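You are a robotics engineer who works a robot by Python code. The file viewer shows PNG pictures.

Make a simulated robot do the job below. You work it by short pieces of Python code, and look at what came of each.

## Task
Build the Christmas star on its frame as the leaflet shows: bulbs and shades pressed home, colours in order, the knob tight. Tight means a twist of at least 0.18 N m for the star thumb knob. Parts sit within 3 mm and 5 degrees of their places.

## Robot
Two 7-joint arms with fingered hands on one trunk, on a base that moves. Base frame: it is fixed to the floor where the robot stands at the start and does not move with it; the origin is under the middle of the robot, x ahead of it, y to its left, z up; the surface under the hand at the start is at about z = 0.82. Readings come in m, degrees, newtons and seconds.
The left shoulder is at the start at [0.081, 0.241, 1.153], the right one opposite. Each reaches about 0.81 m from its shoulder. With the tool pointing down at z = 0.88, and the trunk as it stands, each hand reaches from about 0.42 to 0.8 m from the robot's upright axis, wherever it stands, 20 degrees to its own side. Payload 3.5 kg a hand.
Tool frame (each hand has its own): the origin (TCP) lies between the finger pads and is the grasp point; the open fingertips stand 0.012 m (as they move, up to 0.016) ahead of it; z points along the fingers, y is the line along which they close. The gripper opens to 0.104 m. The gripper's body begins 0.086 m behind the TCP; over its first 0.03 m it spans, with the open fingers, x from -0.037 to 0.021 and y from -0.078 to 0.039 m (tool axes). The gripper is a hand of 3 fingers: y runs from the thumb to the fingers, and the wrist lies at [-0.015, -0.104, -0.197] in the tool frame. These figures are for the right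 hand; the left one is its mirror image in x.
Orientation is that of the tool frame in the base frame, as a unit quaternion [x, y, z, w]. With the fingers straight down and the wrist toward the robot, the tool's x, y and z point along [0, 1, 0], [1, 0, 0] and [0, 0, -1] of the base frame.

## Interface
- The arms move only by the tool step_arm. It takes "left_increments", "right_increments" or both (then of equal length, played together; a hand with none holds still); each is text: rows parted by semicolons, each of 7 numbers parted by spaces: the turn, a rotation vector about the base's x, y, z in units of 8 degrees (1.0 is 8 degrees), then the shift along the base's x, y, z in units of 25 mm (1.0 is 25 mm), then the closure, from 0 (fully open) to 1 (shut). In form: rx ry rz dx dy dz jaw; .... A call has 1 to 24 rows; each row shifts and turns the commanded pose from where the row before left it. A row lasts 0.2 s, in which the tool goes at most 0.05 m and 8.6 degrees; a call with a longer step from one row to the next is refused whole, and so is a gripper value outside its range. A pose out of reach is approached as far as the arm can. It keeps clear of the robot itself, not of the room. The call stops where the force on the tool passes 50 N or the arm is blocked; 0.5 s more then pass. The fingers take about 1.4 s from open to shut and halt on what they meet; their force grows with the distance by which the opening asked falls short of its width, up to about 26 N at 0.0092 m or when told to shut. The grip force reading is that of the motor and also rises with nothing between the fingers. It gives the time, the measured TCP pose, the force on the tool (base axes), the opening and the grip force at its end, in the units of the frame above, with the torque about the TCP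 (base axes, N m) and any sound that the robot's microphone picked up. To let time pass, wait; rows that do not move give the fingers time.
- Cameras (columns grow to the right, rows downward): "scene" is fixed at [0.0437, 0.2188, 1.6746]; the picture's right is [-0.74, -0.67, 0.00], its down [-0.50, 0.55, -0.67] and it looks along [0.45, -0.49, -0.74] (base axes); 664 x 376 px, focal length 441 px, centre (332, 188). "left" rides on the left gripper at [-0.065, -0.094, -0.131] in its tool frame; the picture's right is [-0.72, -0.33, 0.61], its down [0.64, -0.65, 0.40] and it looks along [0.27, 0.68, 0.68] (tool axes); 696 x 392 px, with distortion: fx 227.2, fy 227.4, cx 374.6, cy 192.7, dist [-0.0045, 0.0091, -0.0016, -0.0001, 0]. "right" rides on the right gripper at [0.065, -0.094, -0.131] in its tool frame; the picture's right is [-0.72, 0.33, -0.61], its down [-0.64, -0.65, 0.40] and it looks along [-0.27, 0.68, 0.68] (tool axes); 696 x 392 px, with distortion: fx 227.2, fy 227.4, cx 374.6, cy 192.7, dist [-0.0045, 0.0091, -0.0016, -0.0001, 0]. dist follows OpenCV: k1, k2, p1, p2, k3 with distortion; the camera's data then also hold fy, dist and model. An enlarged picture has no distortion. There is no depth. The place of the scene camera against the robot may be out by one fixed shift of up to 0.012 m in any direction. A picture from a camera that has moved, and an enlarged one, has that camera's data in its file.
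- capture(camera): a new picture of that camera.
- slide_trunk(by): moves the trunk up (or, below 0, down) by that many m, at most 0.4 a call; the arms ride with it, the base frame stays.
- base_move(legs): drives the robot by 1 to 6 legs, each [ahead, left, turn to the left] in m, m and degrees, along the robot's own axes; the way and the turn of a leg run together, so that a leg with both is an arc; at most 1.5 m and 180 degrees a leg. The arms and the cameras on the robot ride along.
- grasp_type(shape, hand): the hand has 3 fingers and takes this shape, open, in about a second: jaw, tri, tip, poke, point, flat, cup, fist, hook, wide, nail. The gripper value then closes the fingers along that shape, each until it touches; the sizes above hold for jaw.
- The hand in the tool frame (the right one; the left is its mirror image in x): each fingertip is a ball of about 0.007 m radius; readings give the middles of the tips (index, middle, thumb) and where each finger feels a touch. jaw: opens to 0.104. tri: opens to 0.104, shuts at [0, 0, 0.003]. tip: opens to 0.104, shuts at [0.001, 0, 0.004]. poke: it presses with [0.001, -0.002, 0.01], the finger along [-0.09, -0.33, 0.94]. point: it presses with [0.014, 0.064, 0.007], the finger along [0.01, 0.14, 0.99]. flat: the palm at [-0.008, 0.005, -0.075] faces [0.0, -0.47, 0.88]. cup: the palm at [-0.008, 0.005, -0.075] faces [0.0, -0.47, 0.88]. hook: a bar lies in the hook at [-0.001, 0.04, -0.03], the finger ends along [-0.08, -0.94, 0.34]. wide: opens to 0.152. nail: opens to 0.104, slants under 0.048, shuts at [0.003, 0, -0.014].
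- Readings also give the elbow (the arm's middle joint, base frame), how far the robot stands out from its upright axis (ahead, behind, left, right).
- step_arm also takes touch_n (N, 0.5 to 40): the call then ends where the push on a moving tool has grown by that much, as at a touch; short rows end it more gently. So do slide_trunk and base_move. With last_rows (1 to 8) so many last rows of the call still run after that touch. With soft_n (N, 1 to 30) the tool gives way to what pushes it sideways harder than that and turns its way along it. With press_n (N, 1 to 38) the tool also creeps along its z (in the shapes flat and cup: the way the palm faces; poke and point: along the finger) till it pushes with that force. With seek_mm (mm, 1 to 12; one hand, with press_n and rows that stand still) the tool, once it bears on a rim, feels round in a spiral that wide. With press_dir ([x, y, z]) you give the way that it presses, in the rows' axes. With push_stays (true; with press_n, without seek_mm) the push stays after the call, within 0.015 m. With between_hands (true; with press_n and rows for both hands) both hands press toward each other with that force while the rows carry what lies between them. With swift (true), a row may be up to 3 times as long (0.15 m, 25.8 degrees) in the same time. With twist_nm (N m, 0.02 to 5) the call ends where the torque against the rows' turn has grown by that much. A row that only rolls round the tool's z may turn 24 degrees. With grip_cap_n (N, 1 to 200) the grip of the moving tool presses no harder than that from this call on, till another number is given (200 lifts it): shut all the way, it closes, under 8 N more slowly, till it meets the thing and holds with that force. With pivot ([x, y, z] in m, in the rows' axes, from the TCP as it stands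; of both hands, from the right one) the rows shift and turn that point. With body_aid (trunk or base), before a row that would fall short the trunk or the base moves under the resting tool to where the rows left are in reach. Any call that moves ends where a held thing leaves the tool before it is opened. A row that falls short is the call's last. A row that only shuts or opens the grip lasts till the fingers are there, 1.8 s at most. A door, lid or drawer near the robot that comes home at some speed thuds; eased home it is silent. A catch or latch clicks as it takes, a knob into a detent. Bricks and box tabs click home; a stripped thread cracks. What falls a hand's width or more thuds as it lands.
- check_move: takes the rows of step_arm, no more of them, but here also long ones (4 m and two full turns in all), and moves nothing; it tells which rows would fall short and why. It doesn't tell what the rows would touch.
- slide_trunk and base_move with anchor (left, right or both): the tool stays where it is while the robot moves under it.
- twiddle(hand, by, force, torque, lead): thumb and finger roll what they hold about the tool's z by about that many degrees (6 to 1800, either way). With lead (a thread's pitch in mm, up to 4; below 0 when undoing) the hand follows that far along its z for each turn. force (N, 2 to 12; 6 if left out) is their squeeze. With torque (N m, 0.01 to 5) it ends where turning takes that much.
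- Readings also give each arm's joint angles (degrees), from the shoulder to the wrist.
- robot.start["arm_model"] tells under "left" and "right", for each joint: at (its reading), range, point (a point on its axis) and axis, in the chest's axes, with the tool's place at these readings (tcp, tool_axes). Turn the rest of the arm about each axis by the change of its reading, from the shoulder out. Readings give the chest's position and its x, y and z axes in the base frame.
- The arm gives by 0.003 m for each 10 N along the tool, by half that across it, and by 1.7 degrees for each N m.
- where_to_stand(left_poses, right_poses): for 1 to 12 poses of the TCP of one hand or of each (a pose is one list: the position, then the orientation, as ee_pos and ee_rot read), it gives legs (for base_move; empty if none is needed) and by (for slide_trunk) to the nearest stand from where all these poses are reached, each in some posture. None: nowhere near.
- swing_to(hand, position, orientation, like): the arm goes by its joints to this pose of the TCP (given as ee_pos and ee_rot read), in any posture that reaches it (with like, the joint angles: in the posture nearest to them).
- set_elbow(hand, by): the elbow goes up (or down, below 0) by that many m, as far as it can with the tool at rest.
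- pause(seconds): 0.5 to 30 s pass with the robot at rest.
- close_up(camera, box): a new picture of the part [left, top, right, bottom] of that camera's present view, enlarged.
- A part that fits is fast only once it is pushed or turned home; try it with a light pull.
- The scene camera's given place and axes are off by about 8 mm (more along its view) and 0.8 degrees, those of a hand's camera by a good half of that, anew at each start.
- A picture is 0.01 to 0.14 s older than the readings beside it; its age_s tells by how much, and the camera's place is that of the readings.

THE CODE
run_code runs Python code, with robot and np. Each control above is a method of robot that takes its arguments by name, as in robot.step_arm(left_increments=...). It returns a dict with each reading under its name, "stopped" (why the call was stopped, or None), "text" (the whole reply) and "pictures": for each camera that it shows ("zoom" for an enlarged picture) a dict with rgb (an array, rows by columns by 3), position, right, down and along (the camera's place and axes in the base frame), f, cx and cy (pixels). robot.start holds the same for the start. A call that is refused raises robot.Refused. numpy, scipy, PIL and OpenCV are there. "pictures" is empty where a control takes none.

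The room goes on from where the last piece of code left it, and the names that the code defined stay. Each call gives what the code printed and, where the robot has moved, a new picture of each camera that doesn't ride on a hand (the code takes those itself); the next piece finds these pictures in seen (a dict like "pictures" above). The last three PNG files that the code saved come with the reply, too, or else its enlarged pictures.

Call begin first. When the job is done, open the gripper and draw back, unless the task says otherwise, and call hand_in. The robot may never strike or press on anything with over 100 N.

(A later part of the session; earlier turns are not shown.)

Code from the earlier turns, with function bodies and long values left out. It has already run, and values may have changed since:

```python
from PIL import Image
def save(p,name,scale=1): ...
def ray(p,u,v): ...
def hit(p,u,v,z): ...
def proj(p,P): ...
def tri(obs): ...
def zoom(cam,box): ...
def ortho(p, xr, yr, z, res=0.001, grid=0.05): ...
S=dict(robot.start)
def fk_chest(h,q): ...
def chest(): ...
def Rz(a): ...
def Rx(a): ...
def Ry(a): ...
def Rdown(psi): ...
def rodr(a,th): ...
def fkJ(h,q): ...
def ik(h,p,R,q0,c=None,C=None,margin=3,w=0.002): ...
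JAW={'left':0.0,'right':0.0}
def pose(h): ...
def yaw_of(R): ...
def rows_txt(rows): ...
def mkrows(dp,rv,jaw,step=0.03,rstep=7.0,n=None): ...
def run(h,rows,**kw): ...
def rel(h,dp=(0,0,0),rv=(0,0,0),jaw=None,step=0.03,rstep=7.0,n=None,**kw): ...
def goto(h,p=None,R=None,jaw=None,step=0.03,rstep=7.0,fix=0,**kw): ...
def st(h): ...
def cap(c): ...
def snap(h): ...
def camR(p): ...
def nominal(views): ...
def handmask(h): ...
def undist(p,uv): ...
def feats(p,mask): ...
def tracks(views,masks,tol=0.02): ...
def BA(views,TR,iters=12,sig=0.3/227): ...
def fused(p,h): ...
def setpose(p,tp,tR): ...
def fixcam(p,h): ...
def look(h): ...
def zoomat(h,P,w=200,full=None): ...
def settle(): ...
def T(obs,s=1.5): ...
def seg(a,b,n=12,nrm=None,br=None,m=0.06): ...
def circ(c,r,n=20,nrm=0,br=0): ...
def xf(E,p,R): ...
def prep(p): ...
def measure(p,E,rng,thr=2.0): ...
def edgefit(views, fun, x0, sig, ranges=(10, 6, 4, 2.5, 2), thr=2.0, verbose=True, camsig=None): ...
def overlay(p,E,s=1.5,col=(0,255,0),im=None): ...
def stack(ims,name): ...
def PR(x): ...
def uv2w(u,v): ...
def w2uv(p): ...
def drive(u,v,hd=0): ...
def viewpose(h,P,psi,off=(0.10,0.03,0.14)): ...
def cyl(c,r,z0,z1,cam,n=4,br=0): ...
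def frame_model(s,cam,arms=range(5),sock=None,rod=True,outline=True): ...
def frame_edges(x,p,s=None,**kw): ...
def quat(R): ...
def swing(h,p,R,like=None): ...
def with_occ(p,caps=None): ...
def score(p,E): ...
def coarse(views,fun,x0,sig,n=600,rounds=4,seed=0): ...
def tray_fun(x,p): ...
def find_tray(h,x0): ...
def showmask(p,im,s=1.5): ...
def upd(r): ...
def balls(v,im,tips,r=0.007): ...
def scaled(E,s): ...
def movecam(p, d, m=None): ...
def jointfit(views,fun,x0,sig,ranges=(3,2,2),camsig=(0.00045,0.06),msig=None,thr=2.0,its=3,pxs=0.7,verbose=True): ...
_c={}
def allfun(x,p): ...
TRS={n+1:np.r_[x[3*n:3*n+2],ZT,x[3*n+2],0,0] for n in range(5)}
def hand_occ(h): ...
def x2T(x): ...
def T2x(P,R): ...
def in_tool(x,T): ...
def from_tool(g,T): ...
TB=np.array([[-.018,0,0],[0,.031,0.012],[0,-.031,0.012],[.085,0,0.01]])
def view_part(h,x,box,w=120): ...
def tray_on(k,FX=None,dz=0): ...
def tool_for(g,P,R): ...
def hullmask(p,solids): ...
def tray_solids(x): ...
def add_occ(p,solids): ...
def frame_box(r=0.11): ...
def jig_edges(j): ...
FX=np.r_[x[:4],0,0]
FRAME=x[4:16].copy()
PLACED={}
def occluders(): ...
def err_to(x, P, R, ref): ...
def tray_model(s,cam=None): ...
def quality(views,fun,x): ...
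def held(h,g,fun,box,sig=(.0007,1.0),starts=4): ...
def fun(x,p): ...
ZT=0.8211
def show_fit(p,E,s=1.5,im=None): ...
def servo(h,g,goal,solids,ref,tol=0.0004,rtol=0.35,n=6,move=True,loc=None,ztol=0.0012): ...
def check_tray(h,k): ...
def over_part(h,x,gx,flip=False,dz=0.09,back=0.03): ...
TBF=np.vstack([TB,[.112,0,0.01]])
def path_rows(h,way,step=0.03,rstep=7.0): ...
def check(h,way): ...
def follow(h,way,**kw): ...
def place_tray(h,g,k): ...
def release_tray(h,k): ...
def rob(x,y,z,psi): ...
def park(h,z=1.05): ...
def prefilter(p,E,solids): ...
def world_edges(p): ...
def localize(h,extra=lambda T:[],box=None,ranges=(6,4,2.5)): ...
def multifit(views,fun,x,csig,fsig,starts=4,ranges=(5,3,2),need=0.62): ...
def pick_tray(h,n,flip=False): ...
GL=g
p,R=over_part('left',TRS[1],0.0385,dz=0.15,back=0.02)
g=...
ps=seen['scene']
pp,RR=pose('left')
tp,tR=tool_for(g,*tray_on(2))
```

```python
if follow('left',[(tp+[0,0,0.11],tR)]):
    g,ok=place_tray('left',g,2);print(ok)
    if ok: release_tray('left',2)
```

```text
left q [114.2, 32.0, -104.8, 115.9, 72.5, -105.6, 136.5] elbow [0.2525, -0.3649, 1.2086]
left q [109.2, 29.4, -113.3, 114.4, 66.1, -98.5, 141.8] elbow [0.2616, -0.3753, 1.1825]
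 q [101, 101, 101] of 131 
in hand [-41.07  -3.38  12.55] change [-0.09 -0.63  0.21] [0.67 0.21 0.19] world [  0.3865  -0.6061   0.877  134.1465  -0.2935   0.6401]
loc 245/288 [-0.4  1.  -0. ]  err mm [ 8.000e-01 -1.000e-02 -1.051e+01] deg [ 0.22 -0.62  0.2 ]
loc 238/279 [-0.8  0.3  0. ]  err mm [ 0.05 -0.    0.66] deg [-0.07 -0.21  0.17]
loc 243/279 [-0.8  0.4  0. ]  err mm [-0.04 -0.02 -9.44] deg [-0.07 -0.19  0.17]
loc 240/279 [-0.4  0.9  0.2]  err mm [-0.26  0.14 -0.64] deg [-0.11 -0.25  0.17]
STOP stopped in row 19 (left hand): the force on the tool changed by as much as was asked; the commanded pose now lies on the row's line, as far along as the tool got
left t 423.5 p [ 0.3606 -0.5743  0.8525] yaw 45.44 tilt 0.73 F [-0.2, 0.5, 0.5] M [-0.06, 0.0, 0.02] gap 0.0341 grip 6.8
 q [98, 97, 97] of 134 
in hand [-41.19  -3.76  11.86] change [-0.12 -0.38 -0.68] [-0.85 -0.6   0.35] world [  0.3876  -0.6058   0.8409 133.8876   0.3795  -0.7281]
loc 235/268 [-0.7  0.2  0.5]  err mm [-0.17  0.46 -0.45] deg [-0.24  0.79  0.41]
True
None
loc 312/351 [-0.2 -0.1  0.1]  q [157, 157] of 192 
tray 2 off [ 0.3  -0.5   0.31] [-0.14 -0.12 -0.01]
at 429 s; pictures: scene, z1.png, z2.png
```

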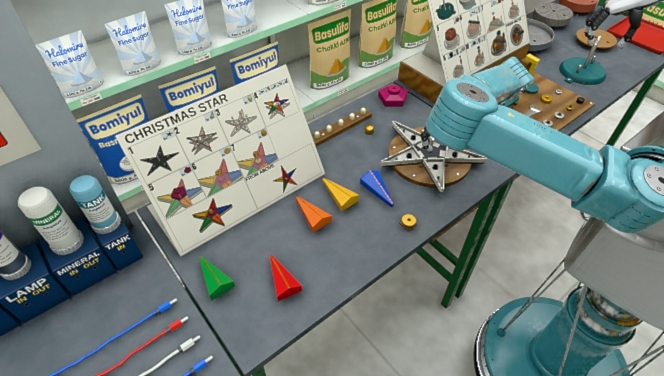

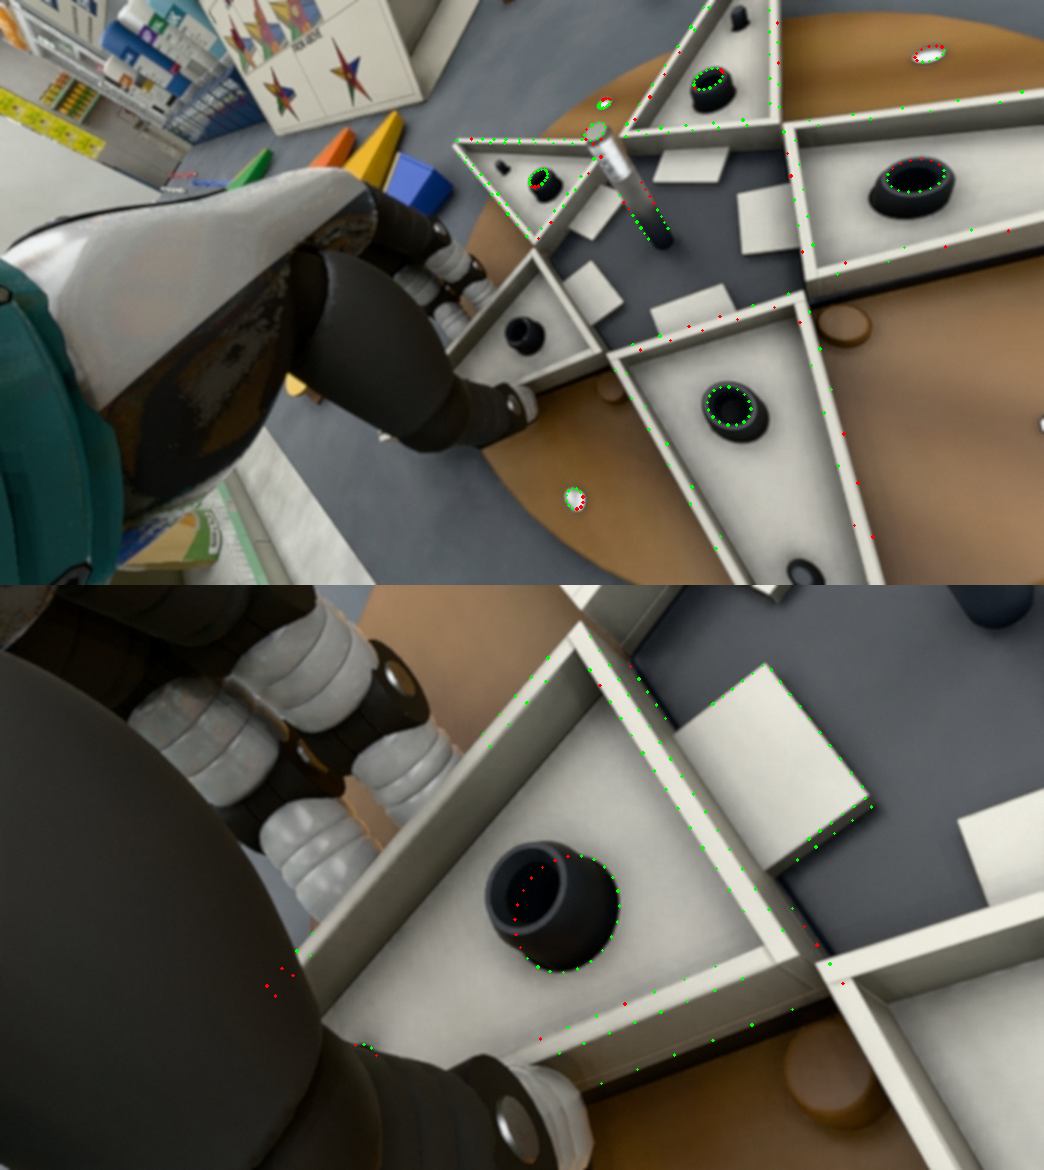

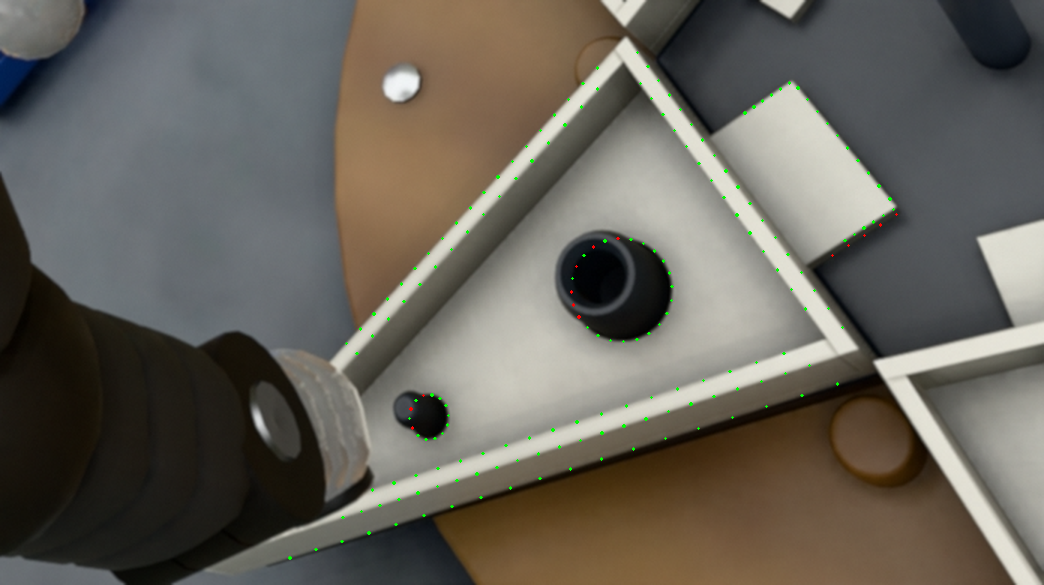

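```python
PLACED[2]=np.r_[tray_on(2)[0][:2]*0.4+PLACED[2][:2]*0.6,FX[2]+0.0002,PLACED[2][3],0,0]
park('left',1.05);follow('right',[rob(0.42,-0.28,1.03,20)])
drive(0.0,-0.28);drive(0.05,-0.28)
BV=[]
for pos,psi in [((0.55,-0.66,0.97),0),((0.60,-0.64,0.95),35)]:
    if not follow('right',[(np.array(pos),Rdown(psi))]): break
    settle();BV.append(zoomat('right',[[0.69,-0.47,0.85],[0.66,-0.65,0.85],[0.6,-0.6,0.83]],w=150))
f=look('right');save(f,'z2.png',1.5)
stack([Image.fromarray(p['rgb']).resize((1392,780),Image.LANCZOS) for p in BV],'z1.png')
```

```text
left q [135.2, 84.4, -105.0, 132.1, 90.8, -68.5, 25.4] elbow [0.0744, -0.1652, 1.1805]
right q [99.8, 82.9, -71.4, 136.1, 82.8, -72.3, 35.6] elbow [-0.1058, -1.2246, 1.1633]
base [-0.0467, -0.2781, -11.0] [ 0.001 -0.282] None
base [0.0024, -0.2871, -9.7] [ 0.051 -0.283] None
right q [92.5, 55.4, -77.2, 97.6, 66.5, -66.0, 34.9] elbow [0.1963, -0.7979, 1.1351]
right q [90.6, 42.8, -74.7, 69.3, 93.7, -61.5, -21.9] elbow [0.2468, -0.7567, 1.1239]
at 442 s; pictures: scene, z2.png, z1.png
```

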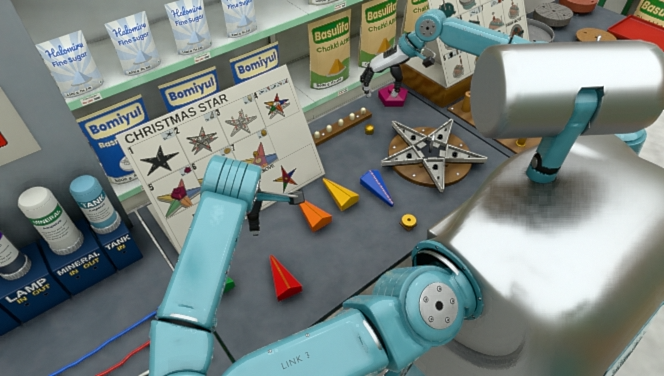

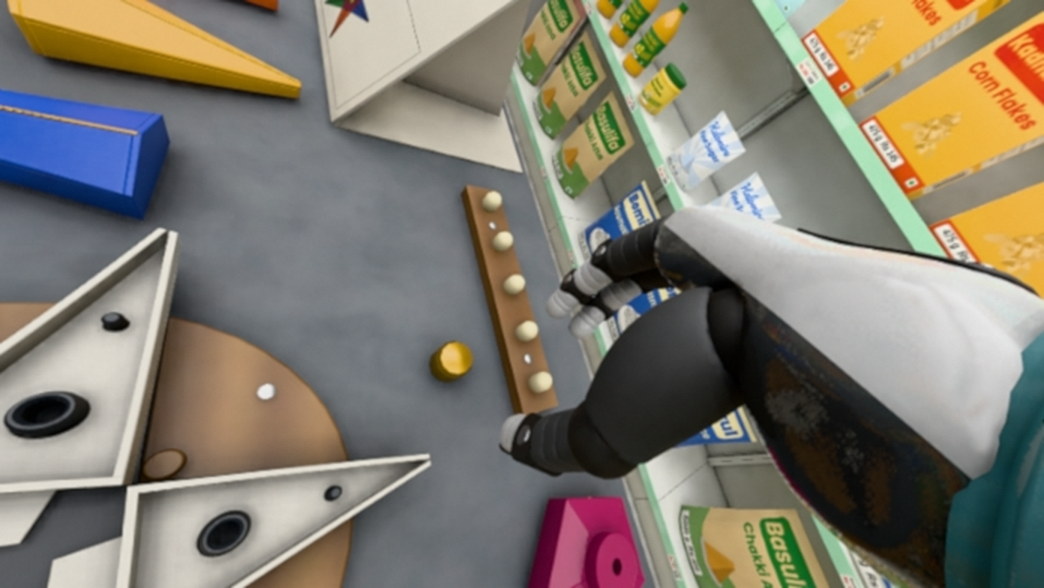

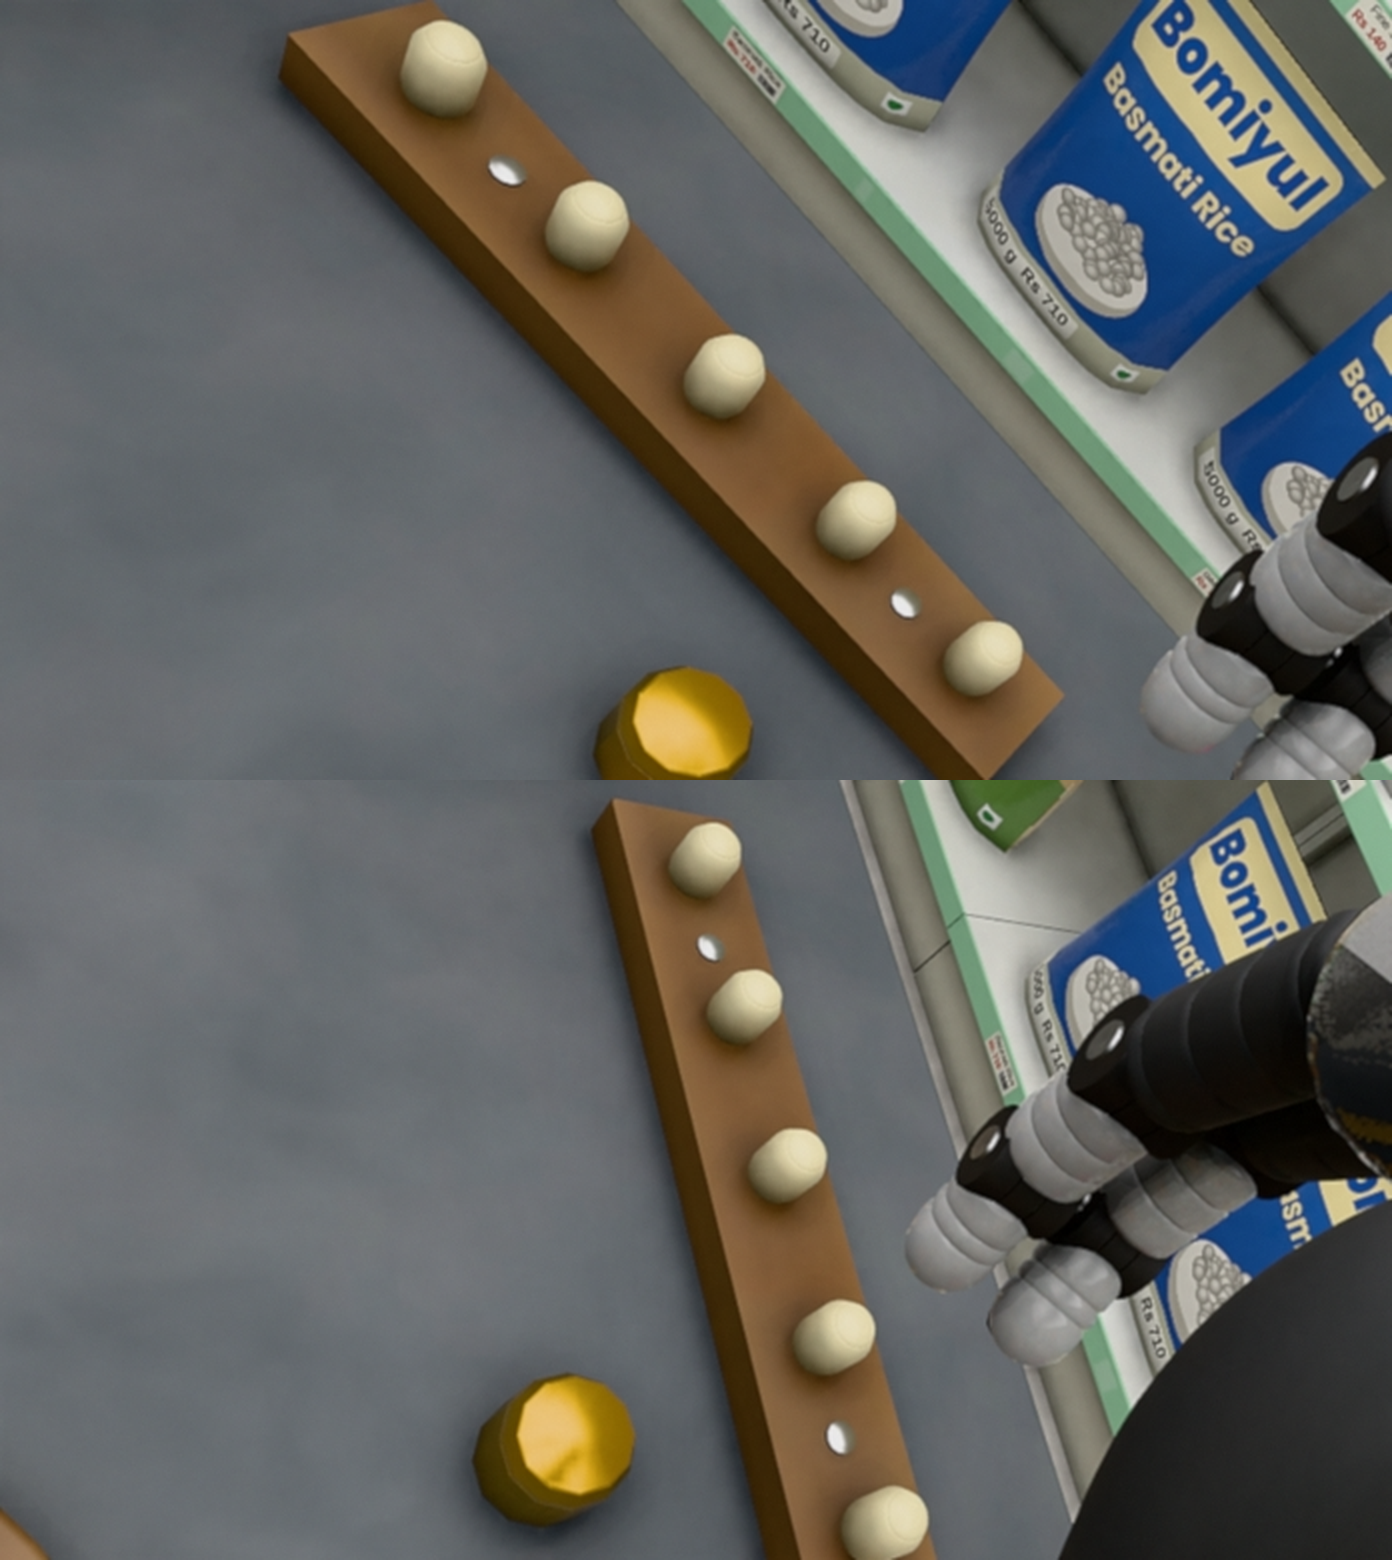

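```python
a,b=BV;d=780
pts={'b0':[(a,444,68),(b,706,860-d)],'b1':[(a,587,225),(b,745,1006-d)],'b2':[(a,725,376),(b,788,1165-d)],'b3':[(a,857,519),(b,834,1337-d)],'rackc':[(a,289,33),(b,613,799-d)],'rackb':[(a,278,77),(b,592,831-d)],'scr':[(a,507,171),(b,710,946-d)],'scr2':[(a,905,603),(b,840,1438-d)],'knob':[(a,692,722),(b,576,1434-d)]}
BP={}
for k,ob in pts.items():
    X,e=T(ob,2);BP[k]=X;print(k,(X*1000).round(1),round(e*1000,2))
follow('right',[rob(0.5,-0.42,1.0,20)])
ok=follow('left',[(np.array([0.50,-0.30,1.0]),Rdown(-30)),(np.array([0.56,-0.44,0.93]),Ry(-12)@Rdown(-35))]);settle()
BV.append(zoomat('left',[BP['b0'],BP['b3']*2-BP['b2'],BP['knob']],w=120))
BV.append(zoomat('left',[BP['b2']],w=116))
stack([Image.fromarray(p['rgb']).resize((1392,780),Image.LANCZOS) for p in BV[2:]],'z1.png')
```

```text
b0 [ 699.3 -473.9  838.7] 0.62
b1 [ 691.  -518.2  839.4] 0.6
b2 [ 683.1 -562.4  839.9] 0.57
b3 [ 675.4 -606.2  840.3] 0.72
rackc [ 685.4 -449.   829.9] 0.57
rackb [ 686.7 -447.9  814. ] 0.56
scr [ 692.2 -497.5  834.4] 0.47
scr2 [ 671.7 -628.1  832. ] 0.7
knob [ 608.  -607.2  839. ] 0.48
right q [88.3, 85.1, -69.0, 104.8, 91.7, -62.2, -0.6] elbow [0.0461, -0.8383, 1.1548]
SHORT 0.007054785609782946 0.2751778627000171 []
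at 447 s; pictures: scene, z1.png
```

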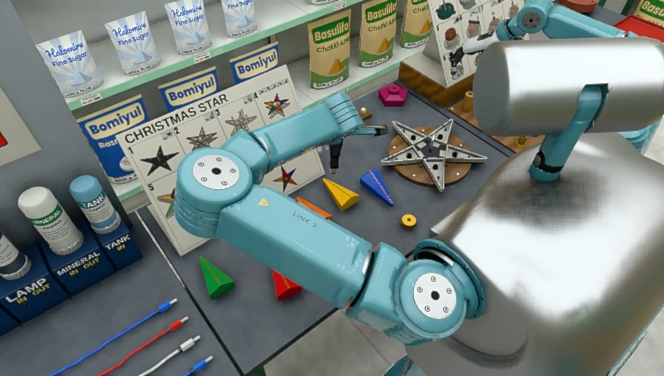

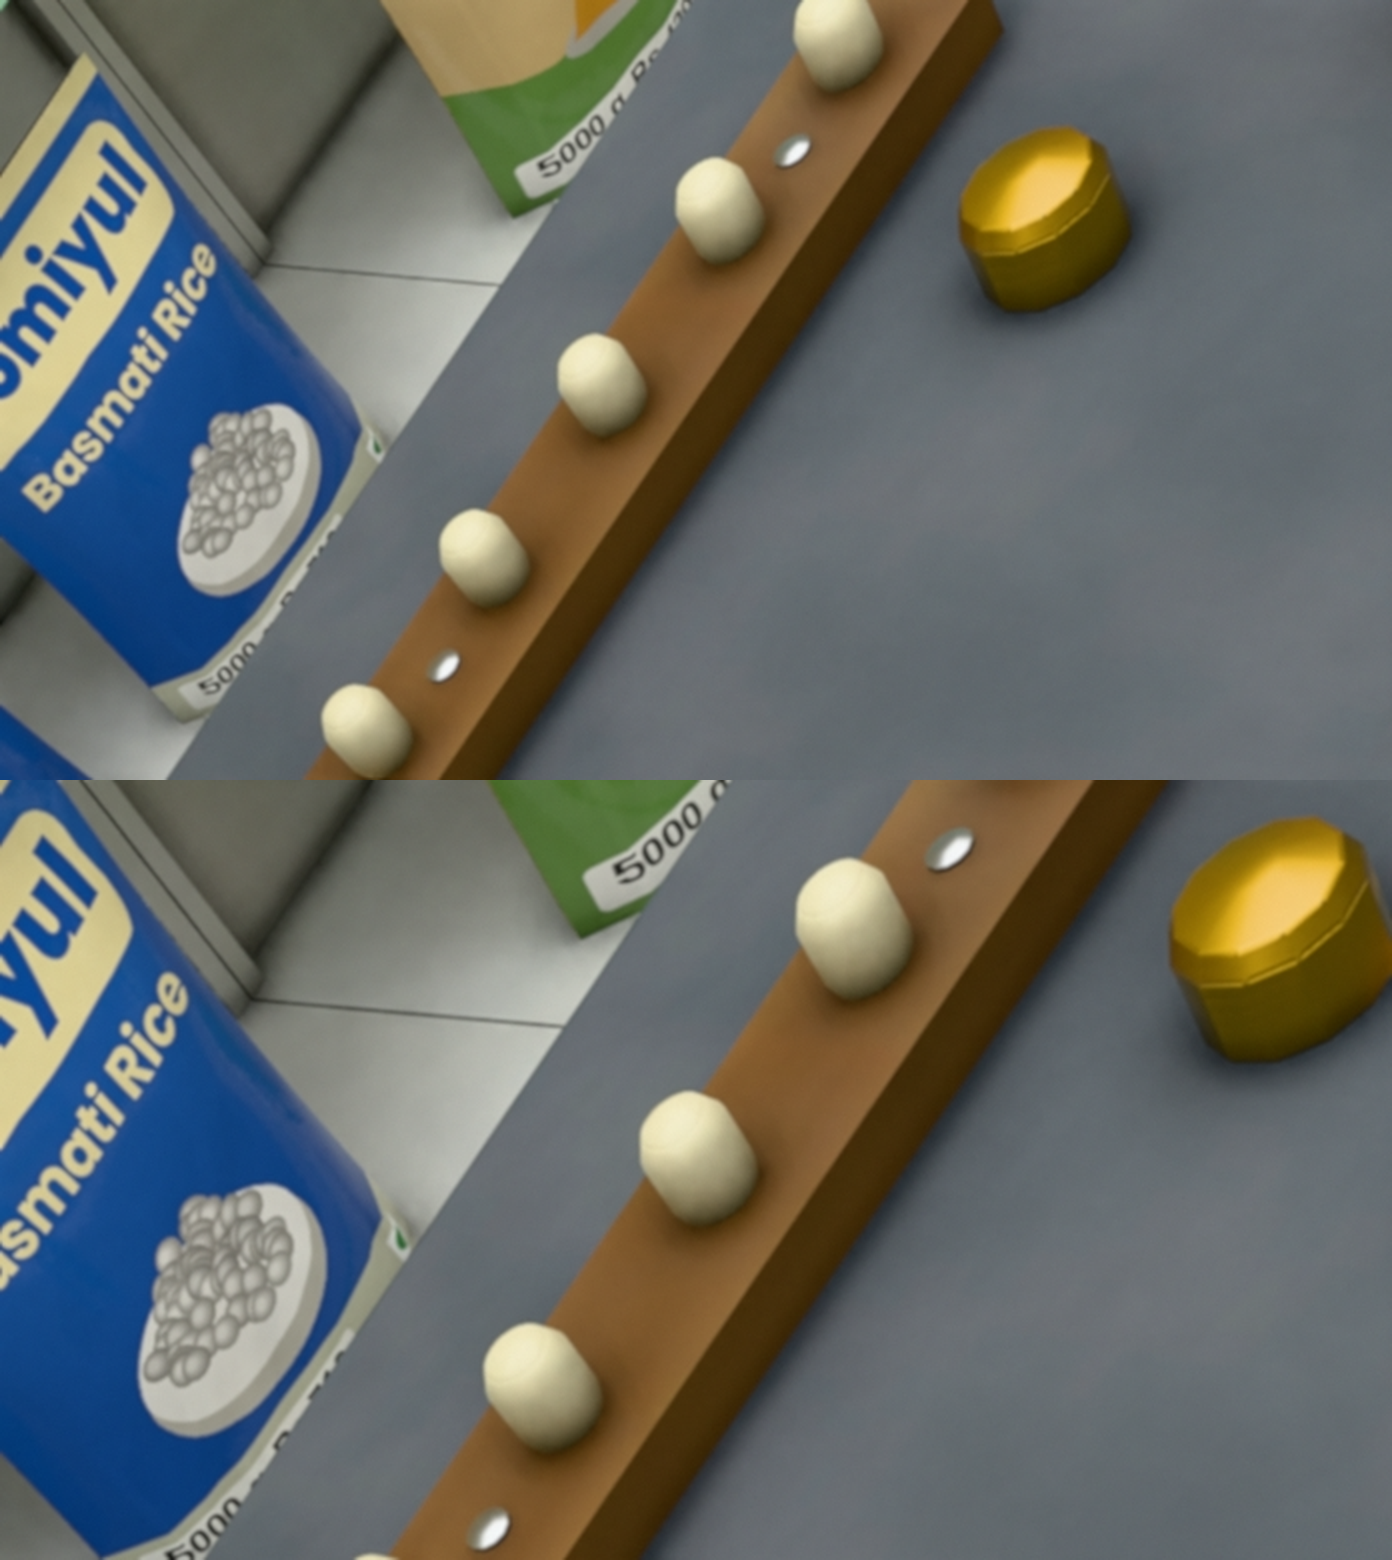

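```python
st('left')
def revolve(prof,n=24):
    a=np.linspace(0,2*np.pi,n,endpoint=False)
    return np.array([[r*np.cos(t),r*np.sin(t),z] for z,r in prof for t in a])
def sil(V,cam,N=28,br=1):
    c=V.mean(0);d=c-cam;d/=np.linalg.norm(d);e1=np.cross(d,[0,0,1.]);e1/=np.linalg.norm(e1);e2=np.cross(d,e1)
    W=V-cam;Q=np.c_[W@e1,W@e2]/(W@d)[:,None];an=np.linspace(0,2*np.pi,N,endpoint=False);D=np.c_[np.cos(an),np.sin(an)]
    i=(Q@D.T).argmax(0);e=D[:,:1]*e1+D[:,1:]*e2
    return np.hstack([V[i],np.cross(d,e),0*e,-br*e])
def bulb_prof(s):
    r,h1,h2,h3,r3,H,r4,r0=s
    return [(0,r0),(h1,r),(h2,r),(h3,r3),(H,r4)]
def bulb_edges(x,p,s=None):
    s=BULB if s is None else s;P,R=PR(x);c=R.T@(p['position']-P);k=s.tobytes()
    if k not in _c:_c[k]=revolve(bulb_prof(s),48)
    return xf(np.vstack([sil(_c[k],c,24),cyl([0,0],s[0],s[1],s[2],c,3,-1)]),P,R)
c3=BV[2]
obs=[[(a,444,68),(b,706,80),(c3,366,730)],[(a,587,225),(b,745,226),(c3,484,557)],[(a,725,376),(b,788,385),(c3,602,384)],[(a,857,519),(b,834,557),(c3,719,209)],[(a,983,658),(c3,838,38)]]
B0=np.array([T(o,2)[0] for o in obs]);print(B0.round(4),[round(T(o,2)[1]*1000,2) for o in obs])
print('screw',T([(a,507,171),(b,710,166),(c3,443,666)],2),T([(a,905,603),(b,840,658),(c3,792,151)],2))
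BULB=np.array([7,3,13,17,5.5,20,2.5,5])/1000
fun=lambda x,p:np.vstack([bulb_edges([x[2*i],x[2*i+1],x[10],0,0,0],p,x[11:19]) for i in range(5)])
x0=np.r_[B0[:,:2].ravel(),B0[:,2].mean()-0.01,BULB]
x,sd,vs,info=jointfit(BV,fun,x0,[.001]*10+[.001]+[.001]*8,ranges=(8,5,3,2,2))
print(x[:11].round(4),(x[11:]*1000).round(2))
stack([show_fit(p,fun(x,p)) for p in (vs[0],vs[3])],'z1.png')
```

```text
left t 446.8 p [ 0.5018 -0.3061  0.9978] yaw -29.90 tilt 0.26 F [-0.1, 0.0, 0.6] M [0.01, -0.02, -0.02] gap 0.0516 grip 0.0
[[ 0.6959 -0.4763  0.8431]
 [ 0.6883 -0.5196  0.8432]
 [ 0.681  -0.563   0.8429]
 [ 0.6736 -0.6063  0.8432]
 [ 0.6669 -0.6494  0.8428]] [np.float64(1.01), np.float64(0.96), np.float64(0.91), np.float64(1.14), np.float64(0.23)]
screw (array([ 0.69193749, -0.49777174,  0.83530384]), np.float64(0.0008427444565745509)) (array([ 0.67004262, -0.62792745,  0.83506683]), np.float64(0.0011809001523927893))
inl ['145/150', '127/142', '138/138', '81/90'] med 0.12
[ 0.6959 -0.4764  0.6885 -0.5197  0.6811 -0.563   0.6738 -0.6064  0.6664
 -0.6498  0.834 ] [ 7.44  3.31 13.35 17.34  5.47 19.59  2.22  4.38]
at 447 s; pictures: z1.png
```

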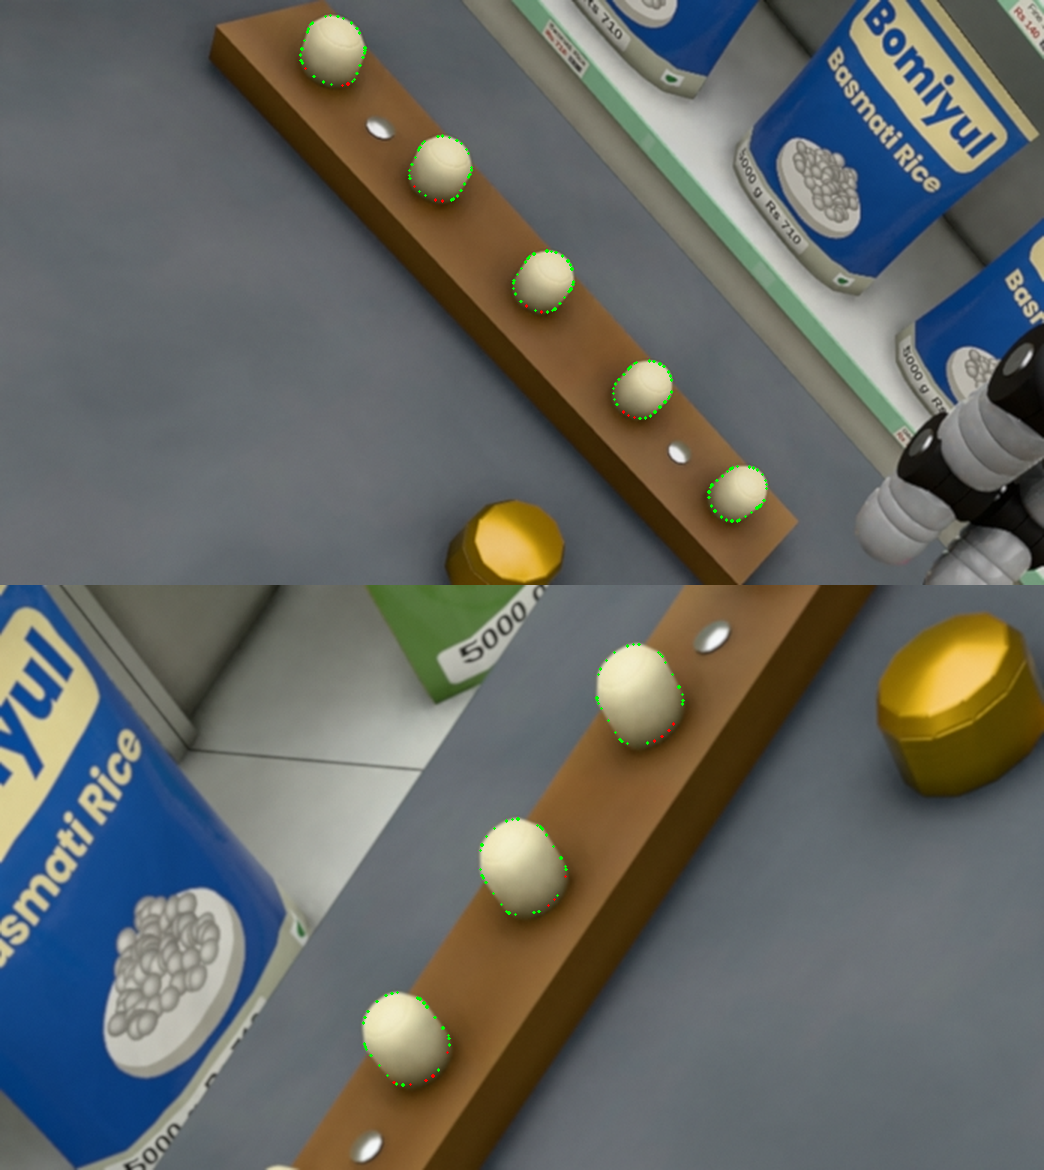

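```python
BULB=x[11:19].copy();BPOS=[np.r_[x[2*i],x[2*i+1],x[10],0,0,0] for i in range(5)]
follow('left',[(np.array([0.42,-0.15,1.03]),Rdown(-40))])
upd(robot.grasp_type(shape='tri',hand='right'));JAW['right']=0
follow('right',[(np.array([0.56,-0.62,0.97]),Rdown(0))])
for i in (0,2,4):
    for psi in (-10,15):
        print(i,psi,end=' ');r=robot.check_move(right_increments=rows_txt(path_rows('right',[(BPOS[i][:3]+[0,0,0.08],Rdown(psi)),(BPOS[i][:3]+[0,0,0.012],Rdown(psi))],0.05,20)));print(r['text'].split('\n')[0][:300])
```

```text
SHORT 0.007384443106964791 0.47415240828129024 []
right q [89.0, 49.2, -73.6, 97.4, 61.5, -69.8, 39.2] elbow [0.2193, -0.7796, 1.1286]
0 -10 every row is in reach
0 15 every row is in reach
2 -10 every row is in reach
2 15 every row is in reach
4 -10 every row is in reach
4 15 every row is in reach
at 451 s; pictures: scene
```

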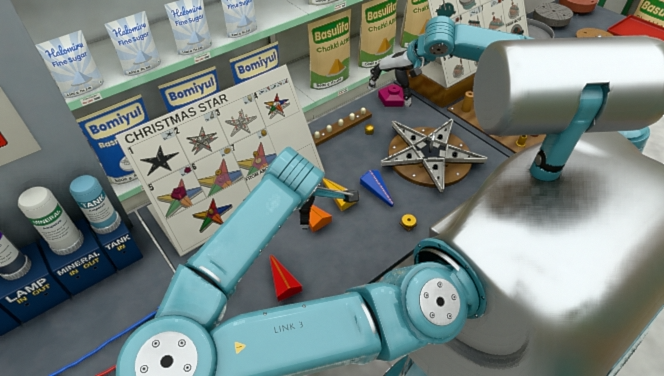

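```python
BB=np.array([[0.012,0,0.02],[-0.012,0,-0.012],[0,0.012,0.02],[0,-0.012,-0.012]])
def bulb_fun(x,p): return bulb_edges(x,p)
def align_on(h,x,fun,box,want,n=4,tol=0.0005,w=116):
    # move the tool so that the fixed part x lies at 'want' in tool axes
    for i in range(n):
        settle();v=view_part(h,x,box,w)
        xt=multifit([v],fun,x,[.0006,.0006,0,0,0,0],[.002,.002,.0003,0,0,0],2,need=0.5)
        e=xt[:3]-(v['T'][0]+v['T'][1]@want);print(' align',(e*1000).round(2))
        if np.linalg.norm(e[:2])<tol and abs(e[2])<0.001 or i==n-1: break
        rel(h,e*(0.8 if np.linalg.norm(e)<0.002 else 1),step=0.005)
    return xt,v
i=4;x=BPOS[i];psi=0
goto('right',x[:3]+[0,0,0.07],Rdown(psi),jaw=0.74);goto('right',x[:3]+[0,0,0.04],Rdown(psi),step=0.01)
xt,v=align_on('right',x,bulb_fun,BB,np.array([0,0,0.04]))
im1=showmask(v,show_fit(v,bulb_fun(xt,v)))
r=rel('right',(0,0,-0.02),step=0.004,touch_n=2);r=rel('right',(0,0,-0.009),step=0.001,touch_n=1.5);st('right');print(S.get('right_touch'))
settle();v=view_part('right',x,BB);stack([im1,showmask(v,show_fit(v,bulb_fun(xt,v)))],'z1.png')
```

```text
q [15, 15] of 23 
 align [ 1.86  0.06 -0.04]
 q [14, 6] of 23 
 align [ 0.95 -0.8  -0.16]
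 q [16, 16] of 22 
 align [-1.   -0.6   0.58]
 q [14, 13] of 23 
 align [ 0.46 -0.15 -1.5 ]
right t 462.9 p [ 0.6666 -0.6494  0.8454] yaw -0.16 tilt 0.16 F [-0.1, 0.9, 1.6] M [0.0, -0.03, 0.01] gap 0.0261 grip 0.0
[[0.0092, 0.0188, 0.0109], None, None]
at 463 s; pictures: scene, z1.png
```

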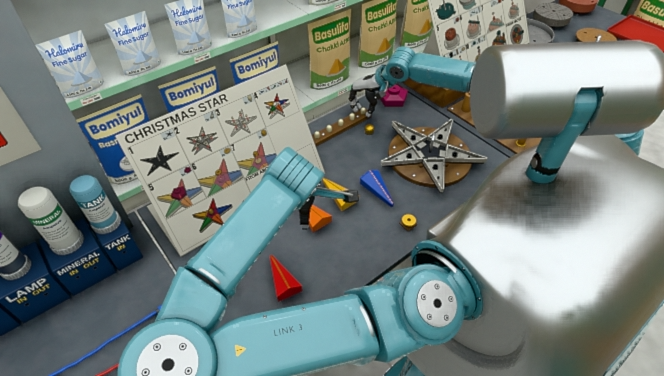

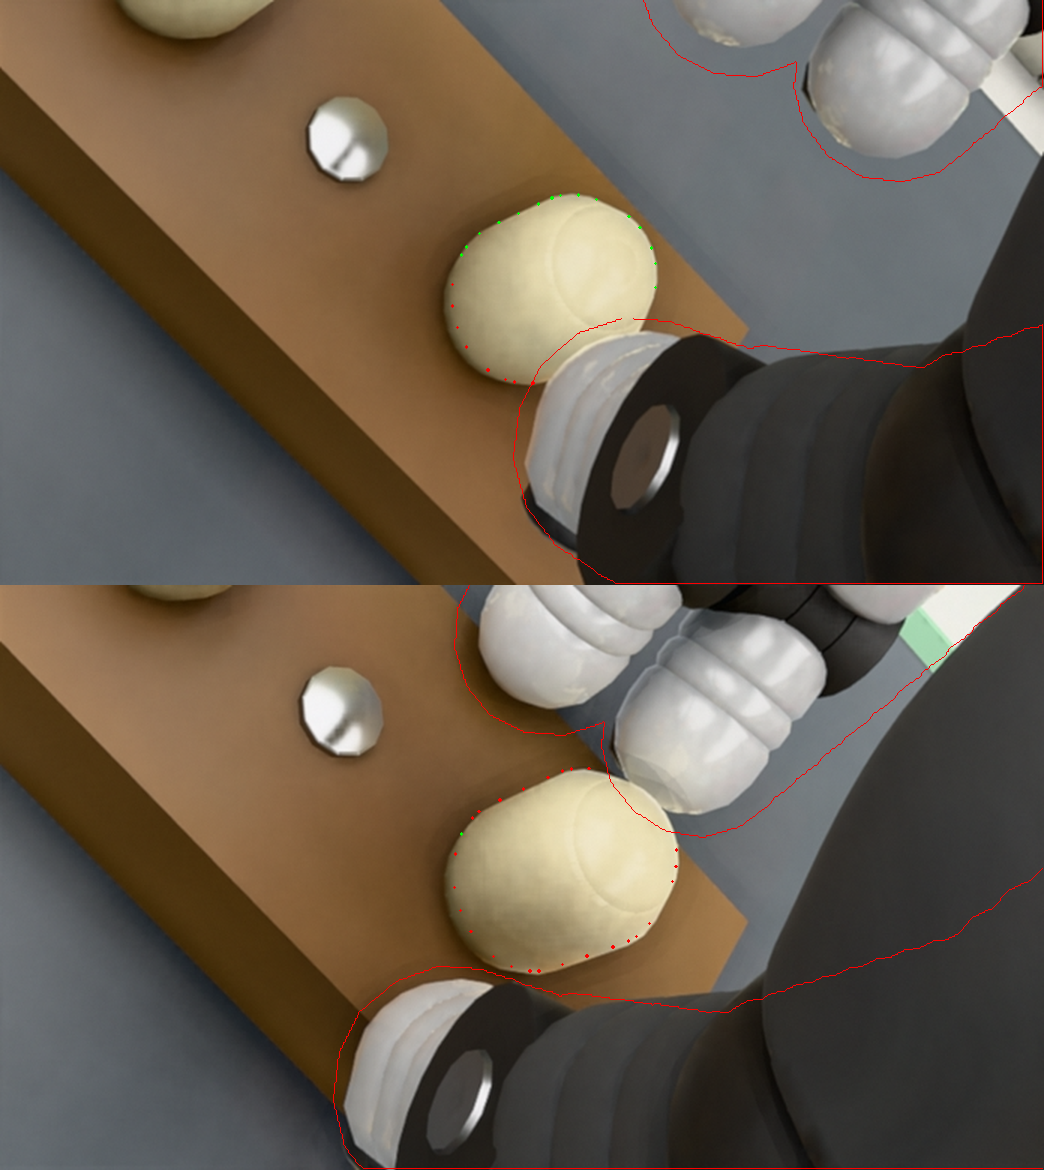

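```python
vb0=v
rel('right',(0,0,0.0012));rel('right',jaw=1.0,grip_cap_n=6);rel('right',n=4);st('right');print(S['right_fingertips'],S.get('right_touch'))
v1=view_part('right',x,BB)
r=rel('right',(0,0,0.016),step=0.001,touch_n=5);st('right');print(S['right_fingertips'],S.get('right_touch'))
r=rel('right',(0,0,0.02),step=0.005);settle()
x2=x.copy();x2[2]+=0.036
v2=view_part('right',x2,BB);vl=view_part('left',x2,BB)
stack([Image.fromarray(p['rgb']).resize((1044,585),Image.LANCZOS) for p in (v1,v2)],'z1.png');save(vl,'z2.png',1.5)
```

```text
right t 466.2 p [ 0.6679 -0.6487  0.8469] yaw -0.32 tilt 0.26 F [-1.3, -0.3, 0.4] M [0.02, 0.04, 0.03] gap 0.0094 grip 5.5
[[0.0082, 0.011, 0.0045], [-0.0081, 0.0102, 0.0044], [0.0009, -0.0125, 0.004]] [[0.0054, 0.0068, 0.0025], [-0.005, 0.0059, 0.0049], [-0.0004, -0.0067, 0.0028]]
right t 469.6 p [ 0.6673 -0.6494  0.8612] yaw -0.32 tilt 0.36 F [-0.6, 0.8, -0.3] M [0.02, -0.01, 0.01] gap 0.0093 grip 4.4
[[0.008, 0.0109, 0.0032], [-0.0087, 0.0099, 0.0036], [-0.0003, -0.0132, 0.0033]] [[0.0058, 0.0063, 0.0032], [-0.0045, 0.0056, 0.0039], [-0.0003, -0.0074, 0.002]]
at 471 s; pictures: scene, z1.png, z2.png
```

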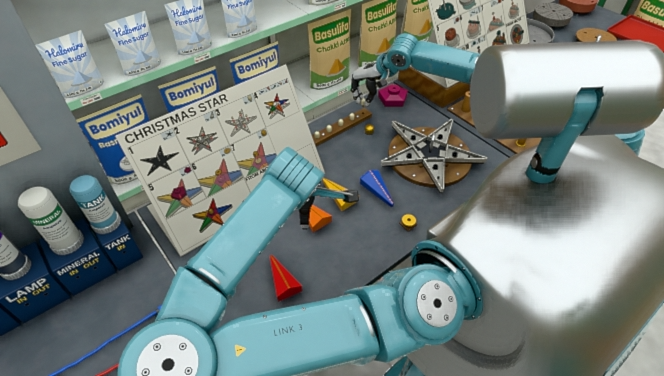

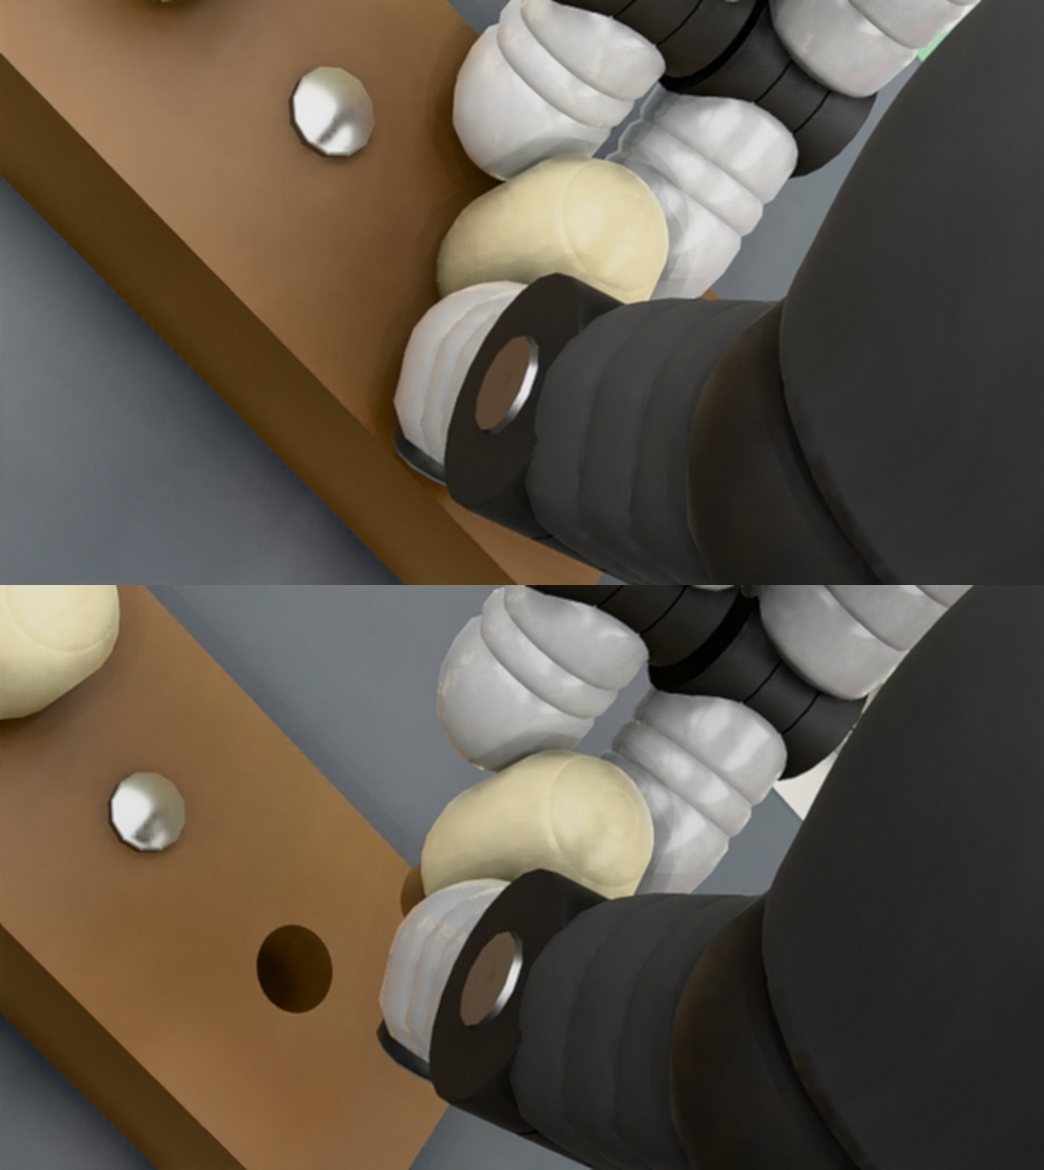

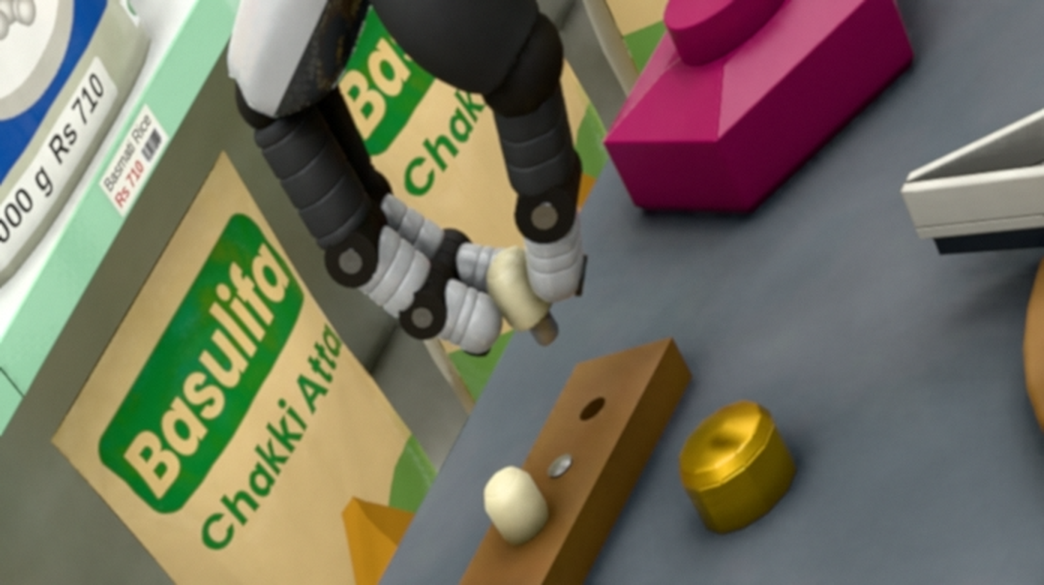

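```python
def sock(k,dz=0):
    P,R=PR(FX);return P+R@Rz(72*k)@[FRAME[3],0,FRAME[6]+dz]
pp,RR=pose('right')
follow('right',[([pp[0],pp[1],0.95],RR),(sock(0,0.10),Rdown(20)),(sock(0,0.045),Rdown(20))])
follow('left',[(np.array([0.45,-0.36,0.97]),Rdown(-55))]);follow('left',[(np.array([0.47,-0.42,0.915]),Rdown(-60))],touch_n=4);st('left')
settle()
xb=np.r_[pose('right')[0]-[0,0,0.0125],0,0,0]
def rhand_solids(h='right'):
    tp,tR=pose(h);out=[]
    for a,b,r in hand_occ(h):
        o=np.array([[1,0,0],[-1,0,0],[0,1,0],[0,-1,0],[0,0,1],[0,0,-1]]+[[i*.58,j*.58,k*.58] for i in(1,-1) for j in(1,-1) for k in(1,-1)])*r
        out.append(tp+np.vstack([a+o,b+o])@tR.T)
    return out
Tl,vl0=localize('left',lambda T:rhand_solids());Tr,vr0=localize('right')
vl=setpose(view_part('left',xb-[0,0,0.01,0,0,0],BB*1.5),*Tl);vr=setpose(view_part('right',xb,BB),*Tr)
stack([show_fit(p,world_edges(p)) for p in (vl0,vr0)],'z1.png')
stack([overlay(p,bulb_fun(xb,p)) for p in (vl,vr)],'z2.png')
```

```text
right q [75.6, 66.1, -71.4, 109.4, 70.8, -53.6, 14.9] elbow [0.1366, -0.8204, 1.1001]
left q [116.1, 27.3, -104.3, 118.7, 68.8, -53.2, 56.6] elbow [0.4129, 0.0032, 1.2211]
left q [108.7, 17.1, -106.8, 104.7, 65.8, -46.4, 50.6] elbow [0.4266, -0.0511, 1.187]
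left t 480.8 p [ 0.4698 -0.4179  0.9163] yaw -59.87 tilt 0.16 F [-0.6, 0.2, 1.5] M [-0.02, 0.03, 0.02] gap 0.0516 grip 0.0
loc 314/373 [-0.2  0.1 -0.7] loc 237/260 [-0.2 -0.2  1.1]
at 481 s; pictures: scene, z1.png, z2.png
```

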